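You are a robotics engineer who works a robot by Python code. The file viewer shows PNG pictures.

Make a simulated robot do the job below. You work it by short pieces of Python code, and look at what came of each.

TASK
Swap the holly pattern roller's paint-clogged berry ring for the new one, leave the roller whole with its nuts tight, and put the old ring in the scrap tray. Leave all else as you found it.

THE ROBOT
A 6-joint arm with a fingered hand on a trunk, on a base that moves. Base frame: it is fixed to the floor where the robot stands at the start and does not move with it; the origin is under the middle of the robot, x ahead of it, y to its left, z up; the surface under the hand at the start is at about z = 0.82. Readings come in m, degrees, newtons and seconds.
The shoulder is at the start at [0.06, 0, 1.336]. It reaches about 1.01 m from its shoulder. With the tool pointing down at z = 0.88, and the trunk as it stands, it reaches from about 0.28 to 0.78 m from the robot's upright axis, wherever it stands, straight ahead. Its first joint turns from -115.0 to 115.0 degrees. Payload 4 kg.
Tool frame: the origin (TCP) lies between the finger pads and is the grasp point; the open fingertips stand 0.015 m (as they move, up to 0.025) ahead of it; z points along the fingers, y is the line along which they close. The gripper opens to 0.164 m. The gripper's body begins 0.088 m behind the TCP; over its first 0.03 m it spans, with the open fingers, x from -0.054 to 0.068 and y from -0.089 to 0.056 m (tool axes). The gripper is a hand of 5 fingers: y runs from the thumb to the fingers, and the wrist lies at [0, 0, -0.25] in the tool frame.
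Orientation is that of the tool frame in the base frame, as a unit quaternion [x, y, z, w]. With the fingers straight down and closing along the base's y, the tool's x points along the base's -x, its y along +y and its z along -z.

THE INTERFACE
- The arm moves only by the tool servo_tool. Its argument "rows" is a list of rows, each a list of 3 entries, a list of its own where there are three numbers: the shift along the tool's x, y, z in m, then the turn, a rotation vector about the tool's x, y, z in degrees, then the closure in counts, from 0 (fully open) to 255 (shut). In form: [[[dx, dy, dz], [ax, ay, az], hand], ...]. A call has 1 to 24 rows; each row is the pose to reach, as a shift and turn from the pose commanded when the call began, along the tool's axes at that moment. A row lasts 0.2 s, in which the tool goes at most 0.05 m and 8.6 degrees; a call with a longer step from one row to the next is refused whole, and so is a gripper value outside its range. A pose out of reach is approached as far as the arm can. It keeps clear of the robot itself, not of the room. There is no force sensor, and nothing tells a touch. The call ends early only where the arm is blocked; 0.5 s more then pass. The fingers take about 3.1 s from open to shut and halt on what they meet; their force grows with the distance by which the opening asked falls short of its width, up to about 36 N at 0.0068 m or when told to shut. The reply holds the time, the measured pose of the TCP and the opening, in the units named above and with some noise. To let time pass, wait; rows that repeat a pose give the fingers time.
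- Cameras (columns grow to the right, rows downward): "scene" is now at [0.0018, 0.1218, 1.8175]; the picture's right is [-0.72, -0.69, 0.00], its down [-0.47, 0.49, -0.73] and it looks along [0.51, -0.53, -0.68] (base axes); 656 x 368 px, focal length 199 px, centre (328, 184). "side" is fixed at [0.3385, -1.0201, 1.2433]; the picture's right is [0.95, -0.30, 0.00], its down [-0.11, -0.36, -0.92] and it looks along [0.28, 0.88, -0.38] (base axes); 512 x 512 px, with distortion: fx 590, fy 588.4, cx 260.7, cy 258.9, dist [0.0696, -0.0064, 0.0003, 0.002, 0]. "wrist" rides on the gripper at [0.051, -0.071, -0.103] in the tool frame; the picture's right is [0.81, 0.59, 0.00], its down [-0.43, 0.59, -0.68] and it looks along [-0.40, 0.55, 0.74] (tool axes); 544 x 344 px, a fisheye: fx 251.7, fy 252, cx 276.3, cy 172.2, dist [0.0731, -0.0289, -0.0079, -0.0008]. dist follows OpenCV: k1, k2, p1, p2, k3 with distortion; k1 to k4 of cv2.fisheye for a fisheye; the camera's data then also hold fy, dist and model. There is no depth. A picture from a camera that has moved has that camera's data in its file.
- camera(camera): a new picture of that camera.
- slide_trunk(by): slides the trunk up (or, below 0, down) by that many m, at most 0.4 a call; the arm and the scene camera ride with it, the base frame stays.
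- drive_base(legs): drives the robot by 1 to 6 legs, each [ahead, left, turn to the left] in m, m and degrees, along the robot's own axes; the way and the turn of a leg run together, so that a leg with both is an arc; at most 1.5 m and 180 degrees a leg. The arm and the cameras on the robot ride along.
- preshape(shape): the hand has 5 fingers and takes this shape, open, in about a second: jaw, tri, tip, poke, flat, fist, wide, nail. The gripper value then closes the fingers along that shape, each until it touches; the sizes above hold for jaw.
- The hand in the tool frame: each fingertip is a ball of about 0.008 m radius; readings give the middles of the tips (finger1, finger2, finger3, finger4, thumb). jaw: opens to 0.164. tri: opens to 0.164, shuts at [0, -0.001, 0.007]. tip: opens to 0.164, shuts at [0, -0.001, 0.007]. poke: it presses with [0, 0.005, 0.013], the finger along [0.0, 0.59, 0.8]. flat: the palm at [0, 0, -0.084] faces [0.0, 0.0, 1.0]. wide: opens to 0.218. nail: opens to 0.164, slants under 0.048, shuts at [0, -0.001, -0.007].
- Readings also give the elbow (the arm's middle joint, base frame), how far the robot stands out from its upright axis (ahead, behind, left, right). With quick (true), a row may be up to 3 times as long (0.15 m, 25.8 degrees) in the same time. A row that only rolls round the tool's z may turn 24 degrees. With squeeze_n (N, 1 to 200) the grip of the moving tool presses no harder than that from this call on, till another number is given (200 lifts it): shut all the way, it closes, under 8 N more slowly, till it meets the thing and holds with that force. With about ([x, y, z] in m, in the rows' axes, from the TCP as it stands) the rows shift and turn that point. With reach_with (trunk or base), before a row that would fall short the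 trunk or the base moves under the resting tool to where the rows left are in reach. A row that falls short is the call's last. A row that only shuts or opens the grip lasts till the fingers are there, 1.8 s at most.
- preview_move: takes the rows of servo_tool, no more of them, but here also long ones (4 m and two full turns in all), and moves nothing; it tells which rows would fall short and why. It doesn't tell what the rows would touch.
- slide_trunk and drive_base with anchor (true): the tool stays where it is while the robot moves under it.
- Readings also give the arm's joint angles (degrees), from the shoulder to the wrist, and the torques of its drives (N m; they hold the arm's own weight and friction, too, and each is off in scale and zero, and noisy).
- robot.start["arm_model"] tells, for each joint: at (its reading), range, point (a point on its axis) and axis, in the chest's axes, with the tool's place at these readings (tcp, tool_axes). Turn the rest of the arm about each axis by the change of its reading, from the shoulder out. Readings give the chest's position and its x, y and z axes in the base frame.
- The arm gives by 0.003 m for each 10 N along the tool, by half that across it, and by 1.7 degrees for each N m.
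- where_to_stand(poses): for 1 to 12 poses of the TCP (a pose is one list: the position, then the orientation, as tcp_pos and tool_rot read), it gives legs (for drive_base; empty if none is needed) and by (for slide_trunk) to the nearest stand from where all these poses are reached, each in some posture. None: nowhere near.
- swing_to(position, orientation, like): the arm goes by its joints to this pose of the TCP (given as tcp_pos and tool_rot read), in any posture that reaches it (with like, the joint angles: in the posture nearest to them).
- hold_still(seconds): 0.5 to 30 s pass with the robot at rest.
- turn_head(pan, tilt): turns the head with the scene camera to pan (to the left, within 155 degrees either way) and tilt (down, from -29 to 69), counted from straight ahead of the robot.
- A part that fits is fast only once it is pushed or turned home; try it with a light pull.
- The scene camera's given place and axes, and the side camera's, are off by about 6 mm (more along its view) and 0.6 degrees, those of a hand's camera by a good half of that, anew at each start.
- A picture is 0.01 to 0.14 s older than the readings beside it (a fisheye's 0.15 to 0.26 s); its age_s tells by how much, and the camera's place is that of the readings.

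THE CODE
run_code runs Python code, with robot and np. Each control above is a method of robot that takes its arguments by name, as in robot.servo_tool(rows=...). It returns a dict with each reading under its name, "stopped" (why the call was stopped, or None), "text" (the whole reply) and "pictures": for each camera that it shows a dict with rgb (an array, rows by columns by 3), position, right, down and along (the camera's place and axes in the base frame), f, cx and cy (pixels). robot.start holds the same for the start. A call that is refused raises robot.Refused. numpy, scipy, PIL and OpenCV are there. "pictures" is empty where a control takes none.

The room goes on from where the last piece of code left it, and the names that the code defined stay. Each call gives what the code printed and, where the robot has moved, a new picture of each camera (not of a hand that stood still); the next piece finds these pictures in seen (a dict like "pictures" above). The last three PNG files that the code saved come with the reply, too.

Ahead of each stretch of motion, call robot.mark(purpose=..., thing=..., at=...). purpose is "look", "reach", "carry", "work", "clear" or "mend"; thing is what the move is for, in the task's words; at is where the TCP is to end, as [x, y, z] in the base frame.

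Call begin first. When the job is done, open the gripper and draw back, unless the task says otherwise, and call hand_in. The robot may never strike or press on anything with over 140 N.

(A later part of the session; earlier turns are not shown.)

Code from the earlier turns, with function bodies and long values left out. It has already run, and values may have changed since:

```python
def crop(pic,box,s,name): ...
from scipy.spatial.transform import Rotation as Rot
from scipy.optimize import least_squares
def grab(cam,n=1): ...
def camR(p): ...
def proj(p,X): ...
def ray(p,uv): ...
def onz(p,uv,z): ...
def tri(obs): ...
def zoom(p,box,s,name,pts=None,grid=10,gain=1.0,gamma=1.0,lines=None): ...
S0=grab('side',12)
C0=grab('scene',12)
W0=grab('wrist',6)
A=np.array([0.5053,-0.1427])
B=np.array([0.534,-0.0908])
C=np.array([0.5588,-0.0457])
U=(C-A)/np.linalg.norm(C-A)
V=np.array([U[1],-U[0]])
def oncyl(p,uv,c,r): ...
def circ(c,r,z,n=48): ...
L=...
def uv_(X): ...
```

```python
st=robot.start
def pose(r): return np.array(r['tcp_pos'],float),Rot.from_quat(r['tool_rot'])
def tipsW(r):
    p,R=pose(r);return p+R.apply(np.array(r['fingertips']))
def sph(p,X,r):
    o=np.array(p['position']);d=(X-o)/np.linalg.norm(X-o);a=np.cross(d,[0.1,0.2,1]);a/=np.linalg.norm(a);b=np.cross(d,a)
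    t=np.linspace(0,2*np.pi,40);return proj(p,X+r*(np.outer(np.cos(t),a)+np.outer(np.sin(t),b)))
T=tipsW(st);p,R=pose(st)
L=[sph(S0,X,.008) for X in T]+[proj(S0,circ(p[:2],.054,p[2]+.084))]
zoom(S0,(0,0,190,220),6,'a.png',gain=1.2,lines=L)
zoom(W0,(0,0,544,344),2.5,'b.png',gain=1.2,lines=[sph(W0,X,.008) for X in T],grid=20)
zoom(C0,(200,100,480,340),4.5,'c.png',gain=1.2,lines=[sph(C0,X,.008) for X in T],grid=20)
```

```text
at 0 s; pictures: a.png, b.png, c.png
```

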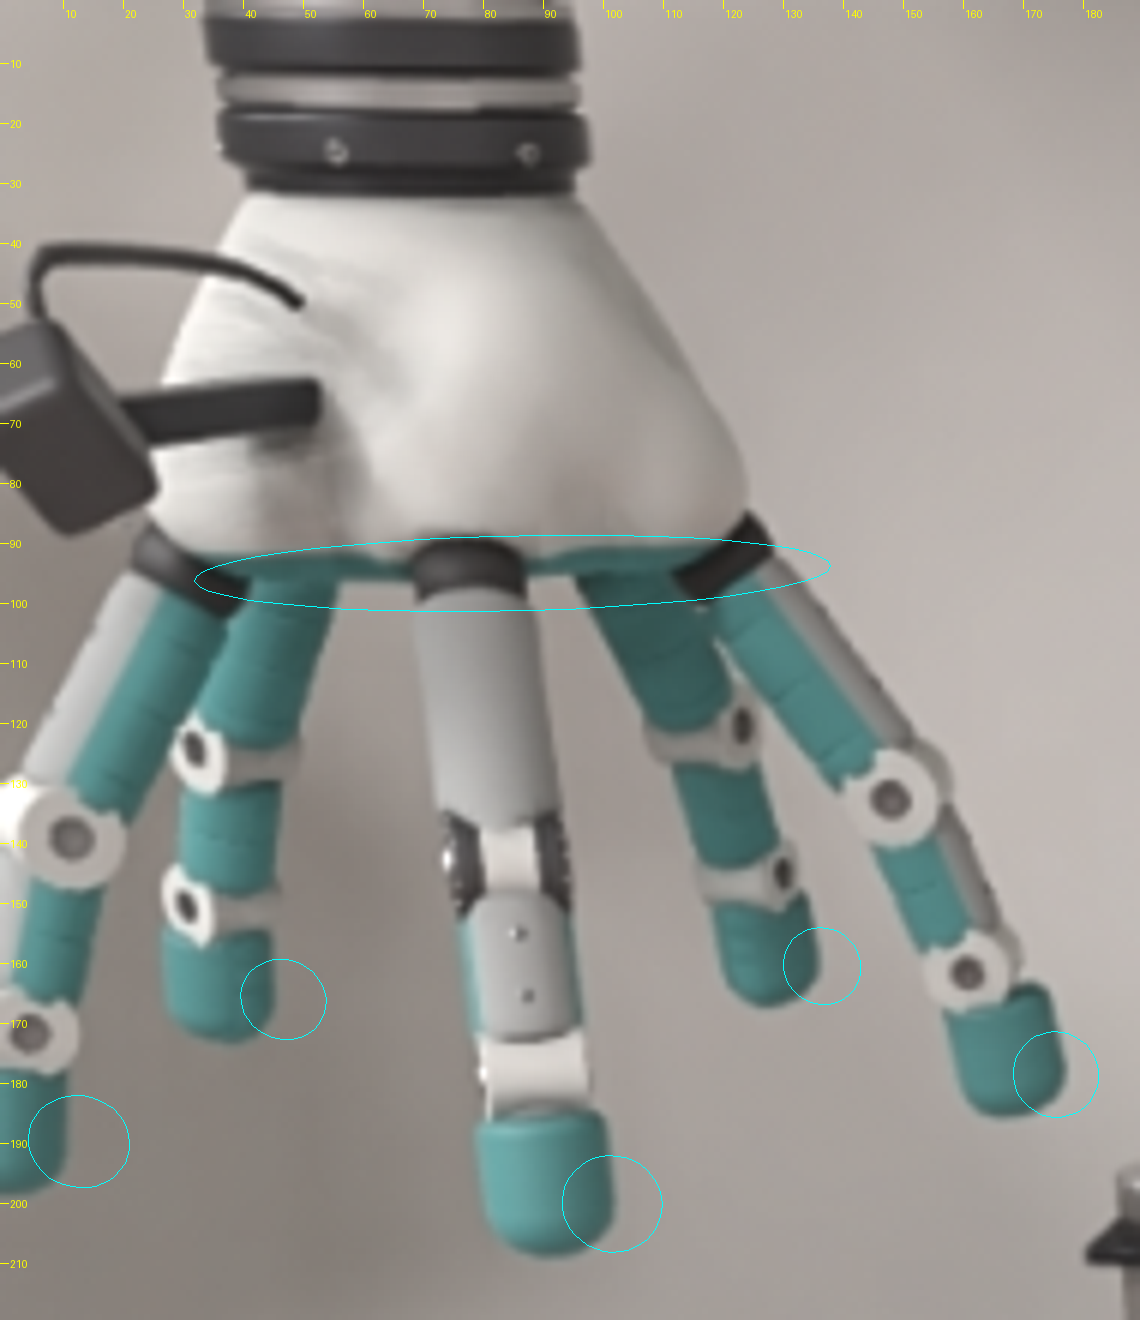

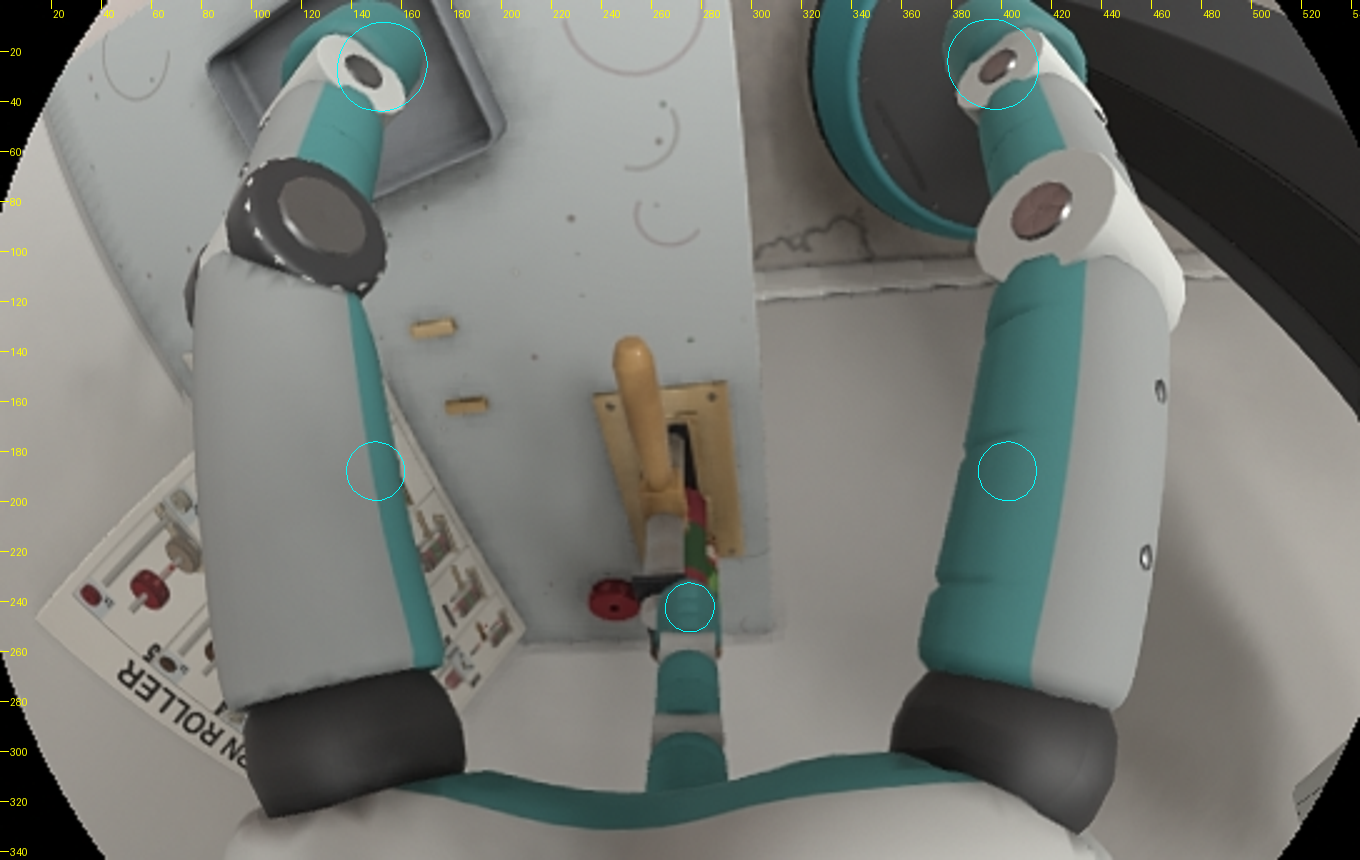

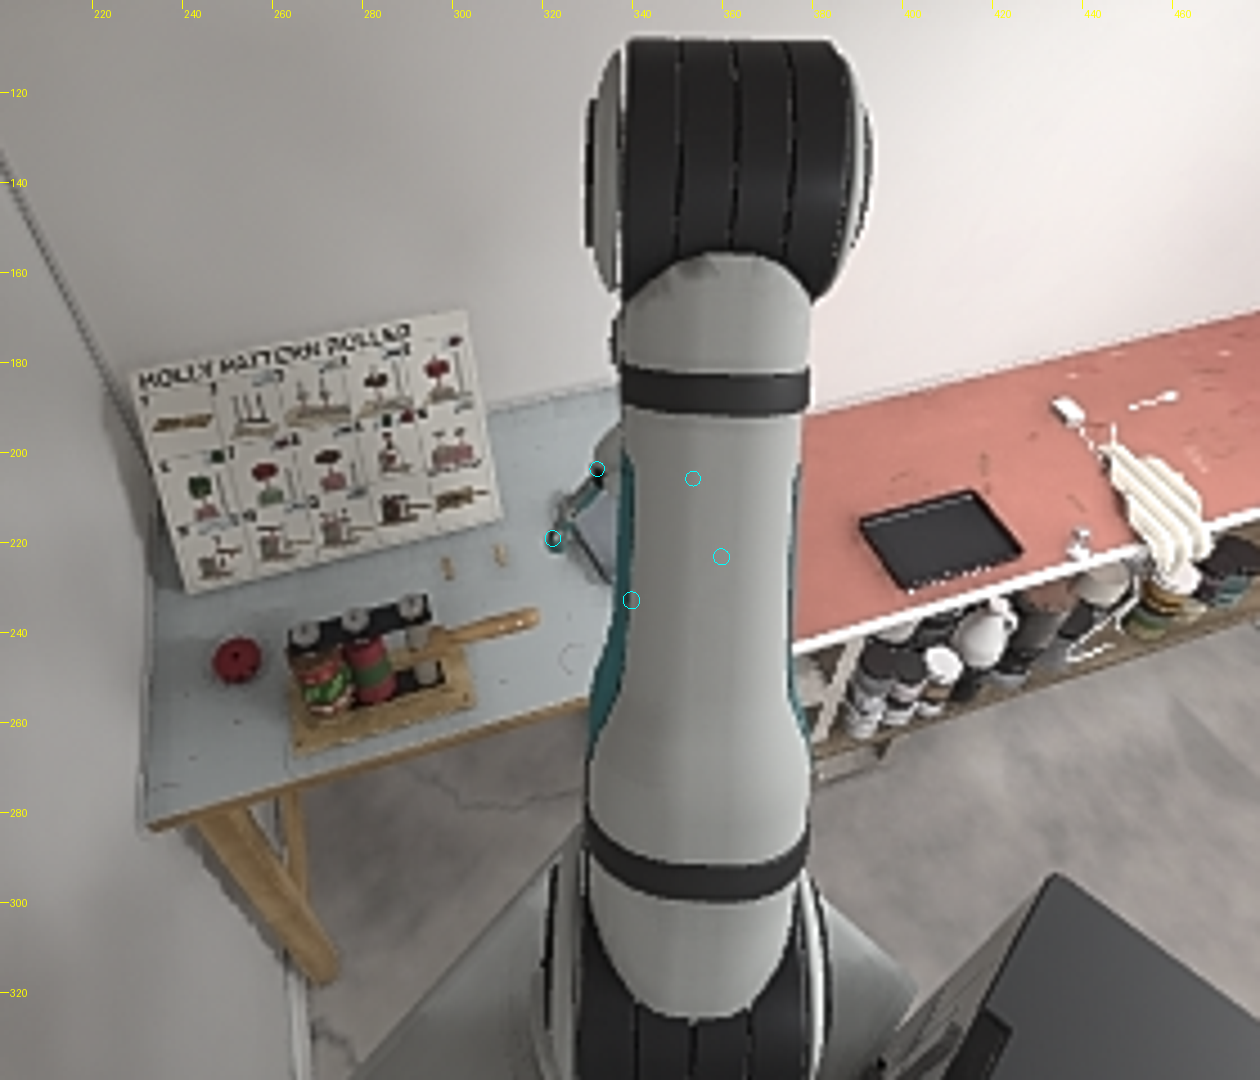

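```python
for i in range(4):
    p=robot.camera(camera='wrist')['pictures']['wrist'];print(p['position'],p['right'],p['along'],p['age_s'])
def blob(p,uv,r=3,dark=True):
    g=p.get('avg',p['rgb']).astype(float).mean(2);u,v=uv
    for it in range(4):
        ui,vi=int(round(u)),int(round(v));w=g[vi-r:vi+r+1,ui-r:ui+r+1]
        b=np.median(np.r_[w[0],w[-1],w[:,0],w[:,-1]]);e=(b-w) if dark else (w-b)
        e=np.clip(e-0.3*e.max(),0,None);yy,xx=np.mgrid[-r:r+1,-r:r+1]
        u=ui+(e*xx).sum()/e.sum();v=vi+(e*yy).sum()/e.sum()
    return (u,v)
PICS={'S0':(S0,'side'),'C0':(C0,'scene'),'W0':(W0,'wrist')}
OBS=[]
def add(pt,pic,uv,sig=.3,b=0):
    if b: 
        uv2=blob(PICS[pic][0],uv,b)
        if np.hypot(uv2[0]-uv[0],uv2[1]-uv[1])>1.5: print('moved',pt,pic,uv,uv2)
        else: uv=uv2
    OBS.append((pt,pic,np.array(uv,float),sig))
for n,s,w,c in [('scrNL',(168.8,294.8),(284.3,158.3),(302.8,254)),('scrNR',(213.7,298.7),(243.6,162.2),None),('scrFR',(241,255.3),None,None),('scrFL',None,(292.2,220),(265.8,264.8)),
 ('t_green',(164.3,312.3),(275.7,135.5),(311.2,251)),('t_red',(235.5,319.3),(213.3,142.3),None),('t_s1',(197.5,331),(232.3,117.7),None),('ring',(273.7,237.8),(245.3,242.7),(251.9,245.2)),
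 ('t_s2',(182,350),(228.3,87),None),('t_s3',(128,361.3),(263.5,56.3),None),('t_s4',(117.3,369.7),(265,41.3),None),('t_s5',(305,243.8),(220,233.3),None),('t_s6',(236.5,243.8),None,(252.3,259.8))]:
    if s: add(n,'S0',s,b=3)
    if w: add(n,'W0',w,b=3)
    if c: add(n,'C0',c,b=2)
for n,a,b in [('nutA',(194.2,194.5),(290.7,233.8)),('nutB',(204.8,184.5),(278.2,236.8)),('nutC',(213.5,176.5),(267.2,239.7))]:
    add(n,'S0',a);add(n,'C0',b,.4)
add('d1','S0',(282.3,310.7),.7);add('d1','C0',(298.8,225.6),.5);add('d1','W0',(186.2,162),.7)
add('d2','S0',(274,333.7),.7);add('d2','C0',(310.7,222.6),.5);add('d2','W0',(173,131),.7)
FIX=[]  # known points
def outw(r,i,d=0.002):
    p,R=pose(r);t=np.array(r['fingertips'][i]);t=t.copy();t[:2]+=d*t[:2]/np.linalg.norm(t[:2]);return p+R.apply(t)
for i,uv in [(4,(90.3,200.3)),(3,(166.7,178.3)),(2,(127,160.5)),(1,(36,166.5))]:
    FIX.append((outw(st,i),'S0',np.array(uv),1.0))
def corr(p,kind,x):
    q=dict(p);Rc=camR(p)
    u_,s_,vt=np.linalg.svd(Rc);Rc=u_@vt
    q['position']=np.array(p['position'])+Rc.T@x[:3]
    R2=Rot.from_rotvec(x[3:6]).as_matrix()@Rc
    q['right'],q['down'],q['along']=R2;return q
CAL={k:np.zeros(6) for k in ('side','scene','wrist')}
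PTS={}
def BA(verbose=True,posesig=(0.0004,0.0012)):
    global TZ
    names=sorted({o[0] for o in OBS if sum(1 for q in OBS if q[0]==o[0])>=2})
    for n in names:
        if n not in PTS: PTS[n]=tri([(corr(PICS[o[1]][0],0,CAL[PICS[o[1]][1]]),o[2]) for o in OBS if o[0]==n])[0]
    wp=[k for k in PICS if PICS[k][1]=='wrist']
    x0=np.r_[CAL['side'],CAL['scene'],CAL['wrist'],0.82,np.zeros(6*len(wp)),np.ravel([PTS[n] for n in names])];off=19+6*len(wp)
    idx={n:i for i,n in enumerate(names)}
    byp={k:[o for o in OBS if o[1]==k and o[0] in idx] for k in PICS}
    def cams(x):
        cal={'side':x[:6],'scene':x[6:12],'wrist':x[12:18]}
        return {k:corr(p,kd,cal[kd]+(x[19+6*wp.index(k):25+6*wp.index(k)] if kd=='wrist' else 0)) for k,(p,kd) in PICS.items()}
    def f(x,show=False):
        cs=cams(x);X=x[off:].reshape(-1,3);r=[]
        for k,os_ in byp.items():
            if not os_: continue
            e=proj(cs[k],X[[idx[o[0]] for o in os_]])-np.array([o[2] for o in os_])
            r.append((e/np.array([o[3] for o in os_])[:,None]).ravel())
            if show:
                for o,ee in zip(os_,e):
                    if np.abs(ee).max()>2.5*o[3]: print('  big',o[0],k,ee)
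        for Xf,k,uv,s in FIX:
            e=proj(cs[k],Xf)[0]-uv;r.append(e/s)
            if show and np.abs(e).max()>1.5*s: print('  fix',k,uv,e)
        r.append(x[:6]/np.r_[.006,.006,.012,[.0105]*3]);r.append(x[6:12]/np.r_[.006,.006,.012,[.0105]*3]);r.append(x[12:18]/np.r_[.003,.003,.005,[.006]*3])
        r.append(x[19:off]/np.tile(np.r_[[posesig[0]]*3,[posesig[1]]*3],len(wp)))
        r.append([(x[18]-.82)/.005]);r.append([(X[idx[n],2]-x[18])/.0002 for n in names if n.startswith('t_')])
        return np.concatenate(r)
    s=least_squares(f,x0,loss='soft_l1',f_scale=2.,x_scale=0.001);x=s.x
    CAL['side'],CAL['scene'],CAL['wrist']=x[:6],x[6:12],x[12:18];TZ=x[18]
    cov=np.linalg.inv(s.jac.T@s.jac);sd=np.sqrt(np.diag(cov))
    for n in names: PTS[n]=x[off+3*idx[n]:off+3+3*idx[n]]
    f(x,True);print('cost',s.cost,len(s.fun),'TZ',TZ,sd[18])
    for j,k in enumerate(CAL): print(k,CAL[k][:3]*1000,np.degrees(CAL[k][3:]),'sd',np.round(sd[6*j:6*j+3]*1000,1))
    if verbose:
        for n in names: print(n,PTS[n],np.round(sd[off+3*idx[n]:off+3+3*idx[n]]*1000,1))
    return cams(x)
CS=BA()
```

```text
[ 0.3046 -0.4092  1.1814] [-0.8091  0.5875  0.0008] [ 0.397   0.5477 -0.7364] 0.231
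[ 0.3046 -0.4092  1.1814] [-0.8091  0.5875  0.0008] [ 0.397   0.5477 -0.7364] 0.231
[ 0.3046 -0.4092  1.1814] [-0.8091  0.5875  0.0008] [ 0.397   0.5477 -0.7364] 0.231
[ 0.3046 -0.4092  1.1814] [-0.8091  0.5875  0.0008] [ 0.397   0.5477 -0.7364] 0.231
moved scrNL C0 (302.8, 254) (np.float64(302.1783509578797), np.float64(255.99045189004883))
moved scrFR S0 (241, 255.3) (np.float64(236.94344490643803), np.float64(256.5151992674975))
moved t_s5 S0 (305, 243.8) (np.float64(293.3491302700015), np.float64(244.44213131015405))
moved t_s5 W0 (220, 233.3) (np.float64(221.76380998388996), np.float64(232.7466669819568))
moved t_s6 S0 (236.5, 243.8) (np.float64(239.91201070517963), np.float64(252.79996565585236))
  big t_s5 S0 [0.1534 9.0902]
cost 68.5996276130031 119 TZ 0.8196653976947984 0.002592257572785062
side [ 7.5999 -0.6945 -2.613 ] [ 0.1053 -0.3663 -0.1401] sd [3.2 2.2 5.2]
scene [-2.1287 -4.7291 -0.8622] [-0.1532  0.0745 -0.0988] sd [5.2 5.3 9. ]
wrist [ 0.1446 -0.3289 -0.2607] [ 0.1645  0.0173 -0.0151] sd [2.2 2.1 2.7]
d1 [ 0.6234 -0.2659  0.8231] [2.8 4.4 3. ]
d2 [ 0.588  -0.329   0.8231] [2.5 4.1 3. ]
nutA [ 0.5179 -0.1461  0.9843] [1.8 4.8 1.6]
nutB [ 0.5467 -0.0938  0.9843] [2.  5.  1.6]
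nutC [ 0.5723 -0.0484  0.9845] [2.3 5.3 1.7]
ring [ 0.6999 -0.0009  0.8394] [3.6 5.9 2.7]
scrFL [0.5607 0.0051 0.8223] [2.7 5.7 2.9]
scrNL [ 0.4659 -0.1621  0.825 ] [1.8 4.6 2.7]
scrNR [ 0.5317 -0.1998  0.8258] [2.1 4.4 2.7]
t_green [ 0.4507 -0.2092  0.8196] [1.6 4.3 2.6]
t_red [ 0.5493 -0.2645  0.8196] [2.1 4.  2.6]
t_s1 [ 0.4872 -0.2813  0.8196] [1.7 3.9 2.6]
t_s2 [ 0.4558 -0.3271  0.8196] [1.5 3.7 2.6]
t_s3 [ 0.3831 -0.3326  0.8197] [1.2 3.6 2.6]
t_s4 [ 0.3676 -0.3481  0.8198] [1.2 3.6 2.6]
t_s5 [ 0.7482 -0.0478  0.8198] [4.  5.9 2.6]
t_s6 [0.6358 0.0405 0.8196] [3.3 6.  2.6]
at 0 s; pictures: none, as the robot has not moved
```

```python
OBS[:]=[o for o in OBS if o[0]!='t_s5']
CS=BA(False)
AM=st['arm_model'];CH=np.array(st['chest position'])
def fk(q,ch=None,full=False):
    ch=CH if ch is None else ch
    R=np.eye(3);t=np.zeros(3);pts=[]
    for i in range(7):
        a=np.array(AM['axis'][i],float);p0=np.array(AM['point'][i]);pts.append(R@p0+t+ch)
        if np.linalg.norm(a)<.5: continue
        Ri=Rot.from_rotvec(a/np.linalg.norm(a)*np.radians(q[i]-AM['at'][i])).as_matrix()
        t=R@(p0-Ri@p0)+t;R=R@Ri
    P_=R@np.array(AM['tcp'])+t+ch;Rt=Rot.from_matrix(R@np.array(AM['tool_axes']).T)
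    return (P_,Rt,pts) if full else (P_,Rt)
JI=[0,1,3,4,5,6]
def ik(p,R,q0,ch=None):
    q=np.array(q0,float)
    def f(x):
        q[JI]=x;a,b=fk(q,ch);return np.r_[a-p,0.3*(b*R.inv()).as_rotvec()]
    s=least_squares(f,q[JI].copy());q[JI]=s.x;return q.copy(),np.linalg.norm(s.fun)
RD=Rot.from_quat([0,1,0,0])
def down(psi): return Rot.from_euler('z',psi,degrees=True)*RD
def yaw(R): 
    y=R.apply([0,1,0]);return (np.degrees(np.arctan2(y[1],y[0]))-90+180)%360-180
LOG=[]
class G: pass
g=G();g.p,g.R=pose(st);g.c=0;g.r=st
def note(r,show=True):
    g.r=r;LOG.append({k:v for k,v in r.items() if k!='pictures'})
    if show:
        p,R=pose(r)
        print('t',r['time_s'],'stop',r['stopped'],'tcp',p,'err mm',np.round((p-g.p)*1000,1),'rot err',np.round(np.degrees((R*g.R.inv()).as_rotvec()),1),'yaw %.1f'%yaw(R),'open',r['opening'])
        print('  q',r['joint angles'],'tq',r['joint torques'],'chest z',r['chest position'][2]);print('  tips',np.round(np.array(r['fingertips'])*1000,1).tolist())
    return r
def send(W,show=True,**kw):
    "W: list of (pos,Rot,closure) in the base frame"
    r=None
    for k in range(0,len(W),24):
        w=W[k:k+24];Ri=g.R.inv();rows=[];prev=np.zeros(3)
        for p,R,c in w:
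            rv=np.degrees((Ri*R).as_rotvec());n=np.linalg.norm(rv)
            if n>1e-6:
                cands=[rv/n*(n+360*m) for m in (-2,-1,0,1)];rv=min(cands,key=lambda v:np.linalg.norm(v-prev))
            prev=rv
            rows.append([[round(float(v),5) for v in Ri.apply(np.array(p)-g.p)],[round(float(v),3) for v in rv],int(round(c))])
        r=robot.servo_tool(rows=rows,**kw)
        g.p,g.R,g.c=np.array(w[-1][0],float),w[-1][1],w[-1][2]
        note(r,show and (k+24>=len(W)) or bool(r['stopped']))
        if r['stopped']: print(r['text']);break
    return r
def swing(p,R,like):
    r=robot.swing_to(position=[float(v) for v in p],orientation=[float(v) for v in R.as_quat()],like=[float(v) for v in like])
    g.p,g.R=np.array(p,float),R;return note(r)
def cl(o): return 255*(1-o/0.164)
q0=np.array(st['joint angles'])
pA=np.r_[PTS['nutA'][:2],1.05]
q1,e=ik(pA,down(88),[17,35,0,110,0,35,165]);print(q1,e)
for s in np.linspace(0,1,6): print(fk(q0+(q1-q0)*s)[0])
print(robot.where_to_stand(poses=[[*map(float,pA),*map(float,down(88).as_quat())],[0.70,0.0,0.835,*map(float,down(60).as_quat())]]))
```

```text
cost 7.126576445441553 114 TZ 0.8201206543557836 0.0025888740922409476
side [ 7.1344 -0.4357 -2.7862] [ 0.0158 -0.4433  0.1407] sd [3.2 2.2 5.2]
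scene [-1.7117 -4.2063 -2.1335] [-0.2442  0.0932 -0.1636] sd [5.2 5.3 9.1]
wrist [-0.5164  0.6099 -0.4312] [ 0.1336  0.0936 -0.0254] sd [2.3 2.1 2.7]
[ 17.6606  32.6079   0.     113.2826   0.0224  34.16   164.3255] 1.8565734310874916e-07
[ 0.3543 -0.3374  1.0795]
[ 0.3943 -0.3081  1.074 ]
[ 0.4312 -0.2739  1.0683]
[ 0.4646 -0.2353  1.0624]
[ 0.4937 -0.1926  1.0563]
[ 0.5181 -0.1462  1.05  ]
{'stopped': None, 'text': 'legs: [[0.075, 0.0, 0.0]]\nby: -0.1', 'legs': [[0.075, 0.0, 0.0]], 'by': -0.1, 'pictures': {}}
at 0 s; pictures: scene, wrist, side
```

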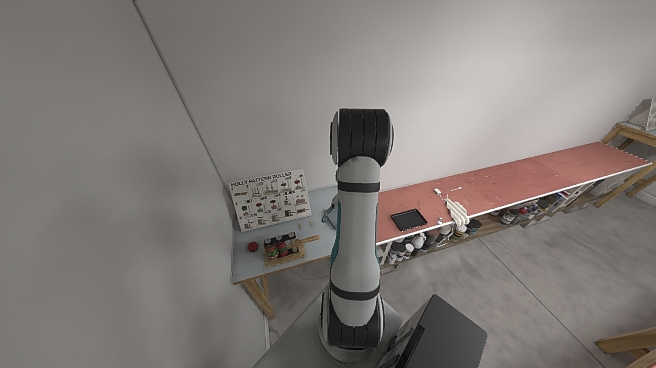

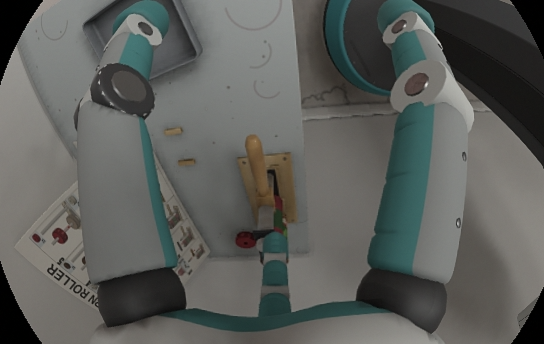

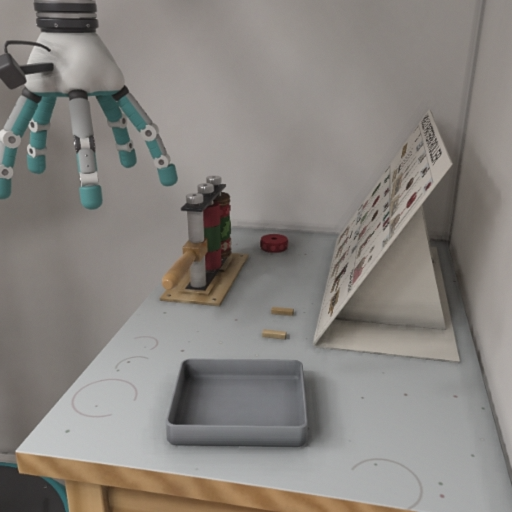

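```python
C=PTS['nutC'][:2].copy();A=PTS['nutA'][:2].copy();B=PTS['nutB'][:2].copy()
U=(C-A)/np.linalg.norm(C-A);V=np.array([U[1],-U[0]])
def W_(u,v,z): return np.r_[C+u*U+v*V,z]
def lean(R,az,th):
    d=np.r_[np.cos(np.radians(az))*U+np.sin(np.radians(az))*V,0]
    return Rot.from_rotvec(np.cross([0,0,1],d)*np.radians(th))*R
tests={'ring':([0.70,0,0.84],down(60)),'tray':([0.5,-0.47,0.85],down(20)),'rest':([0.605,-0.3,0.84],down(40)),'park':(W_(0,.13,.835),down(55)),'high':(W_(0,0,1.06),down(55)),
'tilt':(W_(0,0,.87),lean(down(0),-30,33)),'tilthi':(W_(0,0,1.02),lean(down(0),-30,33)),'tiltring':([0.70,0,0.84],lean(down(0),-30,33)),'horiz':(W_(0,0,.87),lean(down(0),-80,75))}
for dz in (0,-.1,-.2):
    print(dz)
    for k,(p,R) in tests.items():
        q,e=ik(np.array(p),R,[10,50,0,100,0,35,-100],CH+[0,0,dz]);print('  ',k,np.round(q,0),round(e,4))
Ri=g.R.inv()
print(robot.preview_move(rows=[[list(map(float,Ri.apply(np.array([0.70,0,0.84])-g.p))),[0,0,-60],0]])['text'])
```

```text
0
   ring [  -0.   77.    0.   63.    0.   40. -150.] 0.0
   tray [  47.   76.    0.   63.   -0.   41. -157.] 0.0
   rest [  29.   75.    0.   69.    0.   37. -159.] 0.0
   park [  10.   77.    0.   64.    0.   39. -155.] 0.0
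   high [   5.   35.    0.  107.    0.   38. -150.] 0.0
   tilt [-10.  66.   0.  93. -55.  41. -32.] 0.0
   tilthi [-10.  45.   0. 104. -47.  47. -43.] 0.0
   tiltring [-12.  86.   0.  53. -40.  56. -51.] 0.0
   horiz [ -18.   83.    0.  104.   55.  -79. -123.] 0.0
-0.1
   ring [  -0.   64.    0.   72.    0.   44. -150.] 0.0
   tray [  47.   63.    0.   72.   -0.   45. -157.] 0.0
   rest [  29.   62.    0.   77.    0.   41. -159.] 0.0
   park [  10.   64.    0.   73.    0.   43. -155.] 0.0
   high [   5.   25.    0.  106.    0.   50. -150.] 0.0
   tilt [-10.  52.   0. 101. -50.  45. -38.] 0.0
   tilthi [-10.  33.   0. 106. -41.  54. -52.] 0.0
   tiltring [-12.  71.   0.  65. -39.  58. -52.] 0.0
   horiz [ -18.   67.    0.  118.   56.  -78. -125.] 0.0
-0.2
   ring [  -0.   53.    0.   77.    0.   50. -150.] 0.0
   tray [  47.   52.    0.   76.   -0.   52. -157.] 0.0
   rest [  29.   50.    0.   82.    0.   48. -159.] 0.0
   park [  10.   53.    0.   78.    0.   49. -155.] 0.0
   high [   5.   17.    0.  101.    0.   62. -150.] 0.0
   tilt [-10.  39.   0. 105. -44.  51. -47.] 0.0
   tilthi [-10.  23.   0. 104. -37.  64. -60.] 0.0
   tiltring [-12.  59.   0.  72. -37.  62. -56.] 0.0
   horiz [ -18.   49.    0.  129.   57.  -74. -130.] 0.0
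every row is in reach
fingertips at the last pose, as now bent (base frame): [[0.681, -0.086, 0.836], [0.61, -0.008, 0.836], [0.663, 0.084, 0.836], [0.766, 0.061, 0.836], [0.778, -0.044, 0.836]]
at 0 s; pictures: scene, wrist, side
```

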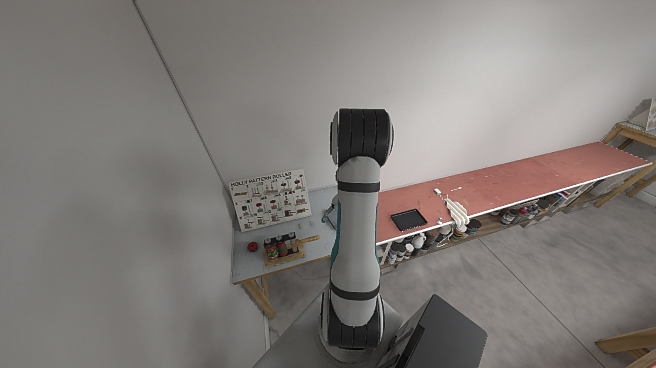

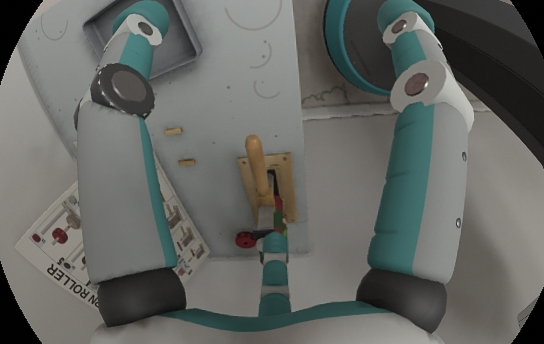

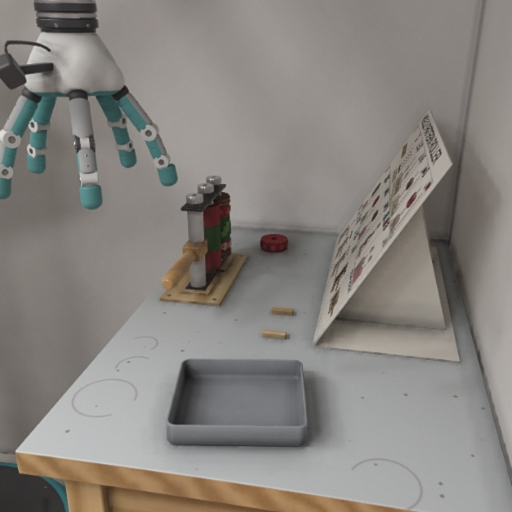

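```python
robot.mark(purpose='reach',thing='nut at the handle end',at=[float(A[0]),float(A[1]),0.99])
r=swing(pA,down(88),q1);R1=r
W1=grab('wrist',8);S1=grab('side',8);C1=grab('scene',8)
def cc(p,kind): return corr(p,kind,CAL[kind])
zoom(W1,(0,0,544,344),2.5,'a.png',gain=1.2,grid=20,pts=proj(cc(W1,'wrist'),list(PTS.values())))
zoom(S1,(100,50,330,260),5,'b.png',gain=1.2,lines=[sph(cc(S1,'side'),X,.008) for X in tipsW(r)])
```

```text
t 8.5 stop None tcp [ 0.5186 -0.1457  1.0495] err mm [ 0.5  0.5 -0.5] rot err [0.2 0.2 0.4] yaw 88.4 open 0.1639
  q [17.9, 32.2, 0.0, 113.6, 0.2, 34.2, 163.6] tq [1.29, -17.71, 1.34, -8.32, 0.21, 0.03, -0.4] chest z 1.3362
  tips [[84.9, -28.3, 7.0], [53.3, 72.6, 6.8], [-53.5, 73.1, 6.4], [-85.6, -27.7, 7.1], [-0.6, -90.1, 7.6]]
at 9 s; pictures: scene, wrist, side, a.png, b.png
```

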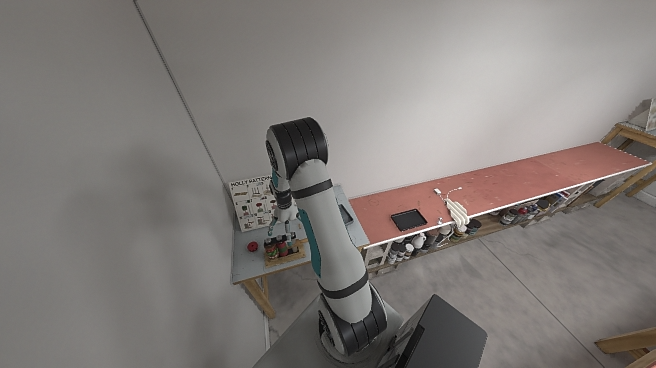

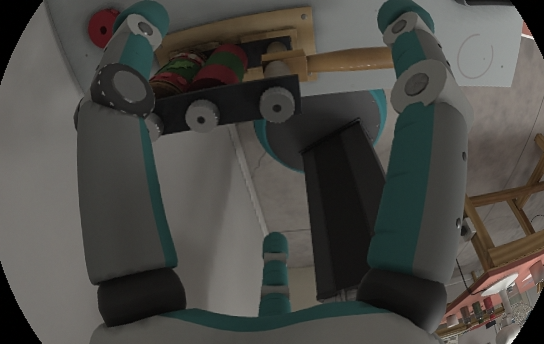

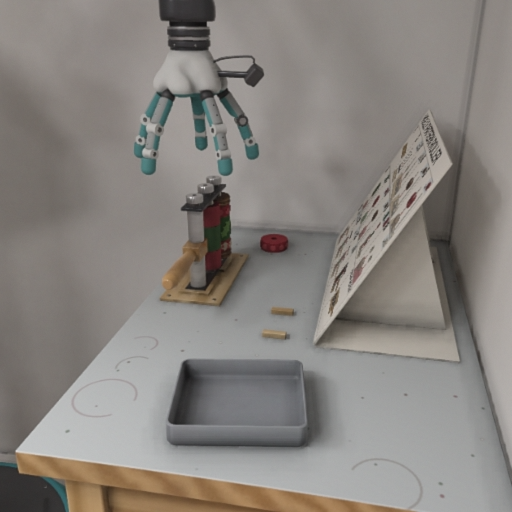

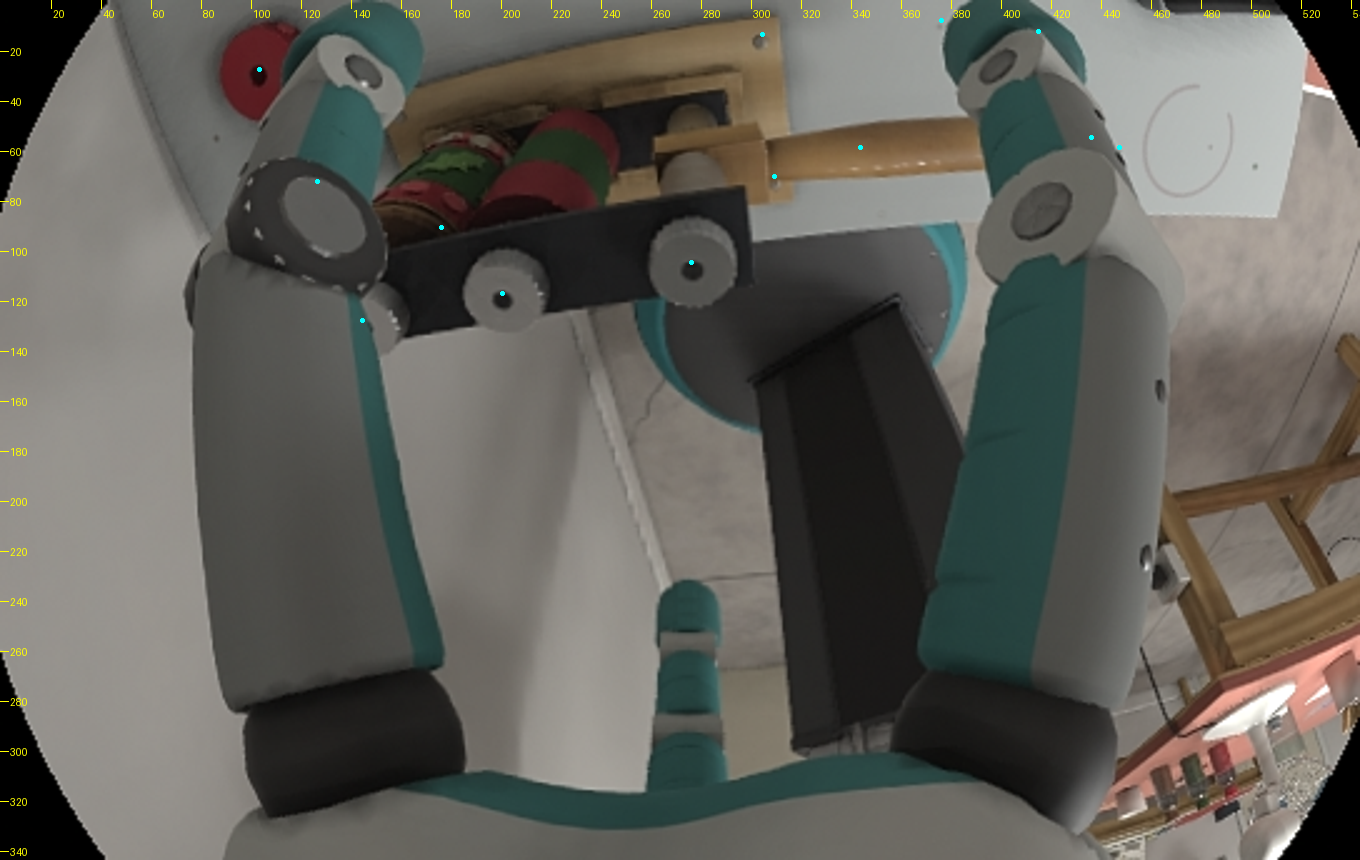

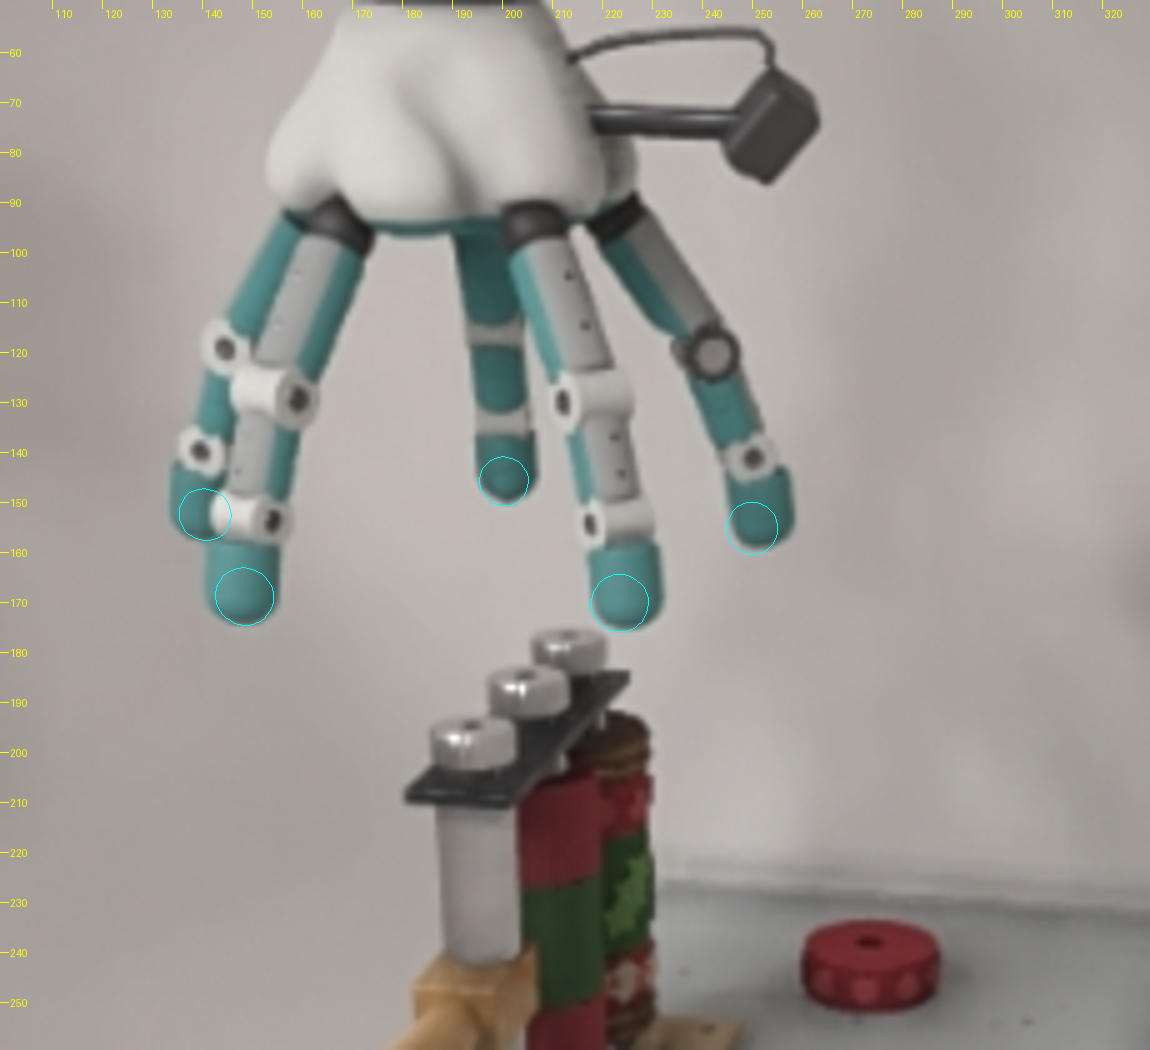

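```python
PICS['W1']=(W1,'wrist');PICS['S1']=(S1,'side')
add('nutA','W1',(276.6,107.3),.3);add('nutB','W1',(200.3,119),.3);add('ring','W1',(102.7,29.2),.4,3);add('scrNR','W1',(303,16),.3,3);add('scrNL','W1',(309.2,72.5),.6)
add('t_red','W1',(375.5,10),.4,2);add('t_s7','W1',(483.5,58.3),.3,3);add('t_s7','S0',(96,405.3),.3,3);add('t_s8','W1',(501.5,66),.3,3);add('t_s8','S0',(67,430.5),.3,3)
T=tipsW(R1);print(proj(cc(S1,'side'),T))
for i,uv in [(0,(224.7,169.5)),(1,(148,168.5)),(2,(139.3,152)),(3,(200.8,145)),(4,(251.7,154))]:
    FIX.append((outw(R1,i),'S1',np.array(uv),0.6))
CS=BA()
zoom(W1,(140,0,330,150),7,'a.png',gain=1.7,gamma=.8,pts=proj(CS['W1'],list(PTS.values())))
```

```text
moved t_red W1 (375.5, 10) (np.float64(379.43972517176763), np.float64(11.436602123672701))
[[223.4624 170.1594]
 [148.4397 168.8224]
 [140.5415 152.4545]
 [200.316  145.7835]
 [249.9591 155.1537]]
  big scrNR S0 [0.8531 0.3342]
  big t_red S0 [-1.0974  0.1104]
  big t_red W0 [ 0.0276 -1.2029]
  big t_red W1 [-32.8303 -33.4097]
cost 353.7341815361343 152 TZ 0.8215355392948936 0.0011006926788209481
side [6.6267 2.5405 0.9449] [-0.109  -0.3388 -0.3183] sd [2.3 1.7 2.9]
scene [-2.77   -4.4644 -3.9087] [-0.2305  0.0135  0.0254] sd [5.  5.1 6.9]
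wrist [-1.7505 -0.4333 -1.7249] [ 0.1238 -0.2863 -0.0992] sd [1.3 0.9 1.3]
d1 [ 0.6214 -0.2665  0.8242] [1.6 1.8 1.8]
d2 [ 0.5861 -0.3296  0.8244] [1.5 1.6 1.7]
nutA [ 0.5171 -0.1461  0.9846] [0.6 1.  0.7]
nutB [ 0.5465 -0.0928  0.9843] [0.7 1.3 0.8]
nutC [ 0.5715 -0.0482  0.9849] [0.9 2.3 0.9]
ring [ 0.6986 -0.0003  0.8401] [1.4 1.8 1.3]
scrFL [0.5594 0.0049 0.8231] [1.5 2.  2. ]
scrNL [ 0.4649 -0.1626  0.8263] [0.7 1.  1.2]
scrNR [ 0.5319 -0.1986  0.8254] [0.9 0.9 1.1]
t_green [ 0.4495 -0.2103  0.8215] [0.7 0.9 1.1]
t_red [ 0.5454 -0.2672  0.8217] [1.4 1.2 1.1]
t_s1 [ 0.4857 -0.2824  0.8215] [0.9 0.9 1.1]
t_s2 [ 0.4545 -0.3282  0.8214] [0.8 0.9 1.1]
t_s3 [ 0.3822 -0.3337  0.8216] [0.7 0.9 1.1]
t_s4 [ 0.3668 -0.3491  0.8217] [0.8 1.  1.1]
t_s6 [0.6343 0.0401 0.8215] [1.3 2.  1.1]
t_s7 [ 0.3371 -0.4184  0.8215] [0.9 1.2 1.1]
t_s8 [ 0.3049 -0.4545  0.8215] [0.9 1.3 1.1]
at 9 s; pictures: a.png
```

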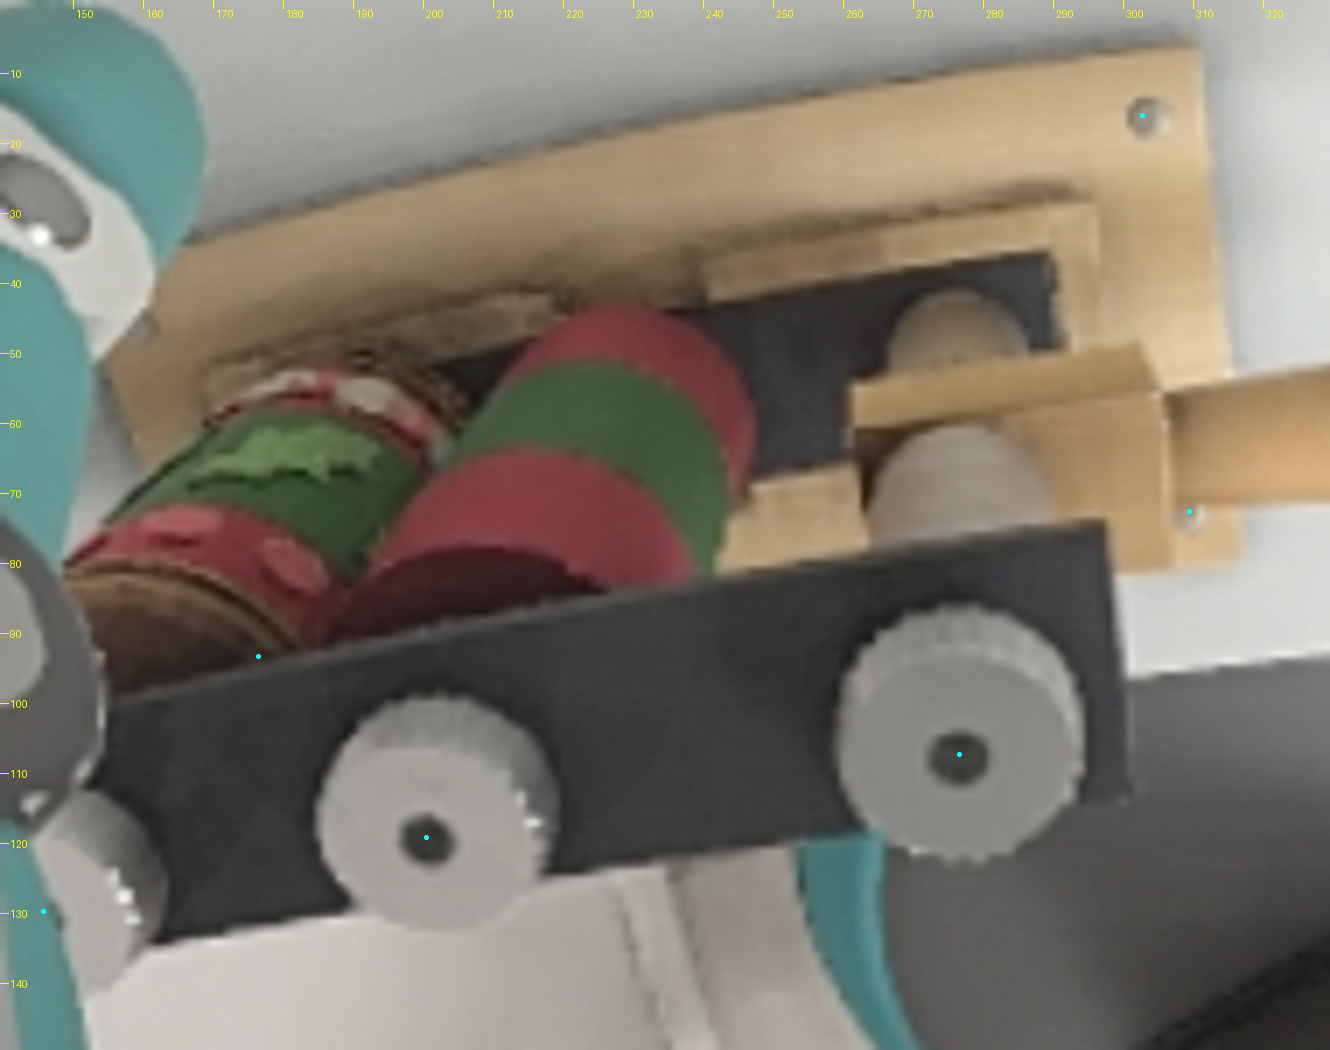

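```python
OBS[:]=[o for o in OBS if not(o[0]=='t_red' and o[1]=='W1') and not (o[0]=='scrNR' and o[1]=='W1') and not (o[0] in('nutA','nutB') and o[1]=='W1')]
add('t_s1','W1',(375.5,10),.5);add('scrNR','W1',(303.6,16.2),.4);add('nutA','W1',(276.6,107.6),.2,6);add('nutB','W1',(200.3,119.3),.2,6)
print(OBS[-2:])
CS=BA()
A=PTS['nutA'][:2].copy();B=PTS['nutB'][:2].copy();C=PTS['nutC'][:2].copy();zt=PTS['nutA'][2]
U=(B-A)/np.linalg.norm(B-A);V=np.array([U[1],-U[0]]);print(np.linalg.norm(B-A),np.linalg.norm(C-B),np.degrees(np.arctan2(U[1],U[0])),uv_(A),uv_(B))
def rect(u0,u1,v0,v1,z): return np.array([W_(u,v,z) for u,v in [(u0,v0),(u1,v0),(u1,v1),(u0,v1),(u0,v0)]])
def dens(X,n=12): return np.concatenate([np.linspace(X[i],X[i+1],n) for i in range(len(X)-1)])
for z in (0.972,):
    for px in [(297.5,73.5),(301.5,113.5),(200,90),(200,128),(160,134.5),(160,99)]: print(px,uv_(onz(CS['W1'],px,z)))
M=[circ(c,.013,z) for c in (A,B,C) for z in (zt,zt-.012)]+[dens(rect(-.129,.018,-.016,.016,.972))]
zoom(W1,(140,50,330,150),7,'a.png',gain=1.7,gamma=.8,lines=[proj(CS['W1'],m) for m in M])
zoom(S1,(170,165,240,225),16,'b.png',gain=1.3,gamma=.8,lines=[proj(CS['S1'],m) for m in M])
```

```text
[('nutA', 'W1', array([276.5675, 107.8251]), 0.2), ('nutB', 'W1', array([200.5348, 119.6662]), 0.2)]
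cost 12.066052143338045 152 TZ 0.8192953101724058 0.0010136888478057184
side [ 8.5685  0.5567 -2.8126] [ 0.0419 -0.2631 -0.1323] sd [2.3 1.6 2.8]
scene [-0.5908 -5.6935 -2.2387] [-0.1146  0.1151 -0.0428] sd [4.8 5.2 6.7]
wrist [ 0.204  -1.1729 -0.5375] [ 0.1189 -0.0416 -0.0077] sd [1.2 0.8 1.3]
d1 [ 0.6226 -0.2661  0.823 ] [1.6 1.8 1.8]
d2 [ 0.5873 -0.3292  0.823 ] [1.5 1.6 1.7]
nutA [ 0.5167 -0.1472  0.9846] [0.6 1.  0.7]
nutB [ 0.5458 -0.0943  0.9843] [0.7 1.2 0.8]
nutC [ 0.5713 -0.0485  0.9845] [0.9 2.3 0.9]
ring [ 0.6988 -0.0007  0.8394] [1.3 1.8 1.3]
scrFL [0.56   0.005  0.8218] [1.5 2.  2. ]
scrNL [ 0.465  -0.1627  0.8252] [0.7 1.  1.1]
scrNR [ 0.531  -0.1999  0.8255] [0.8 0.9 1.1]
t_green [ 0.45   -0.2094  0.8193] [0.7 0.9 1. ]
t_red [ 0.5486 -0.2646  0.8193] [1. 1. 1.]
t_s1 [ 0.4867 -0.2815  0.8193] [0.8 0.8 1. ]
t_s2 [ 0.4552 -0.3273  0.8192] [0.8 0.9 1. ]
t_s3 [ 0.3825 -0.3329  0.8193] [0.7 0.9 1. ]
t_s4 [ 0.367  -0.3484  0.8194] [0.7 1.  1. ]
t_s6 [0.6348 0.0411 0.8193] [1.3 2.  1. ]
t_s7 [ 0.3371 -0.418   0.8193] [0.9 1.2 1. ]
t_s8 [ 0.3048 -0.4541  0.8193] [0.9 1.3 1. ]
0.06035270089067524 0.05247377778051511 61.190082729311435 [-0.1128 -0.0003] [-0.0525 -0.0003]
(297.5, 73.5) [-0.1316  0.0194]
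(301.5, 113.5) [-0.1311 -0.0152]
(200, 90) [-0.0554  0.0193]
(200, 128) [-0.0437 -0.0148]
(160, 134.5) [-0.0037 -0.014 ]
(160, 99) [-0.0192  0.0193]
at 9 s; pictures: a.png, b.png
```

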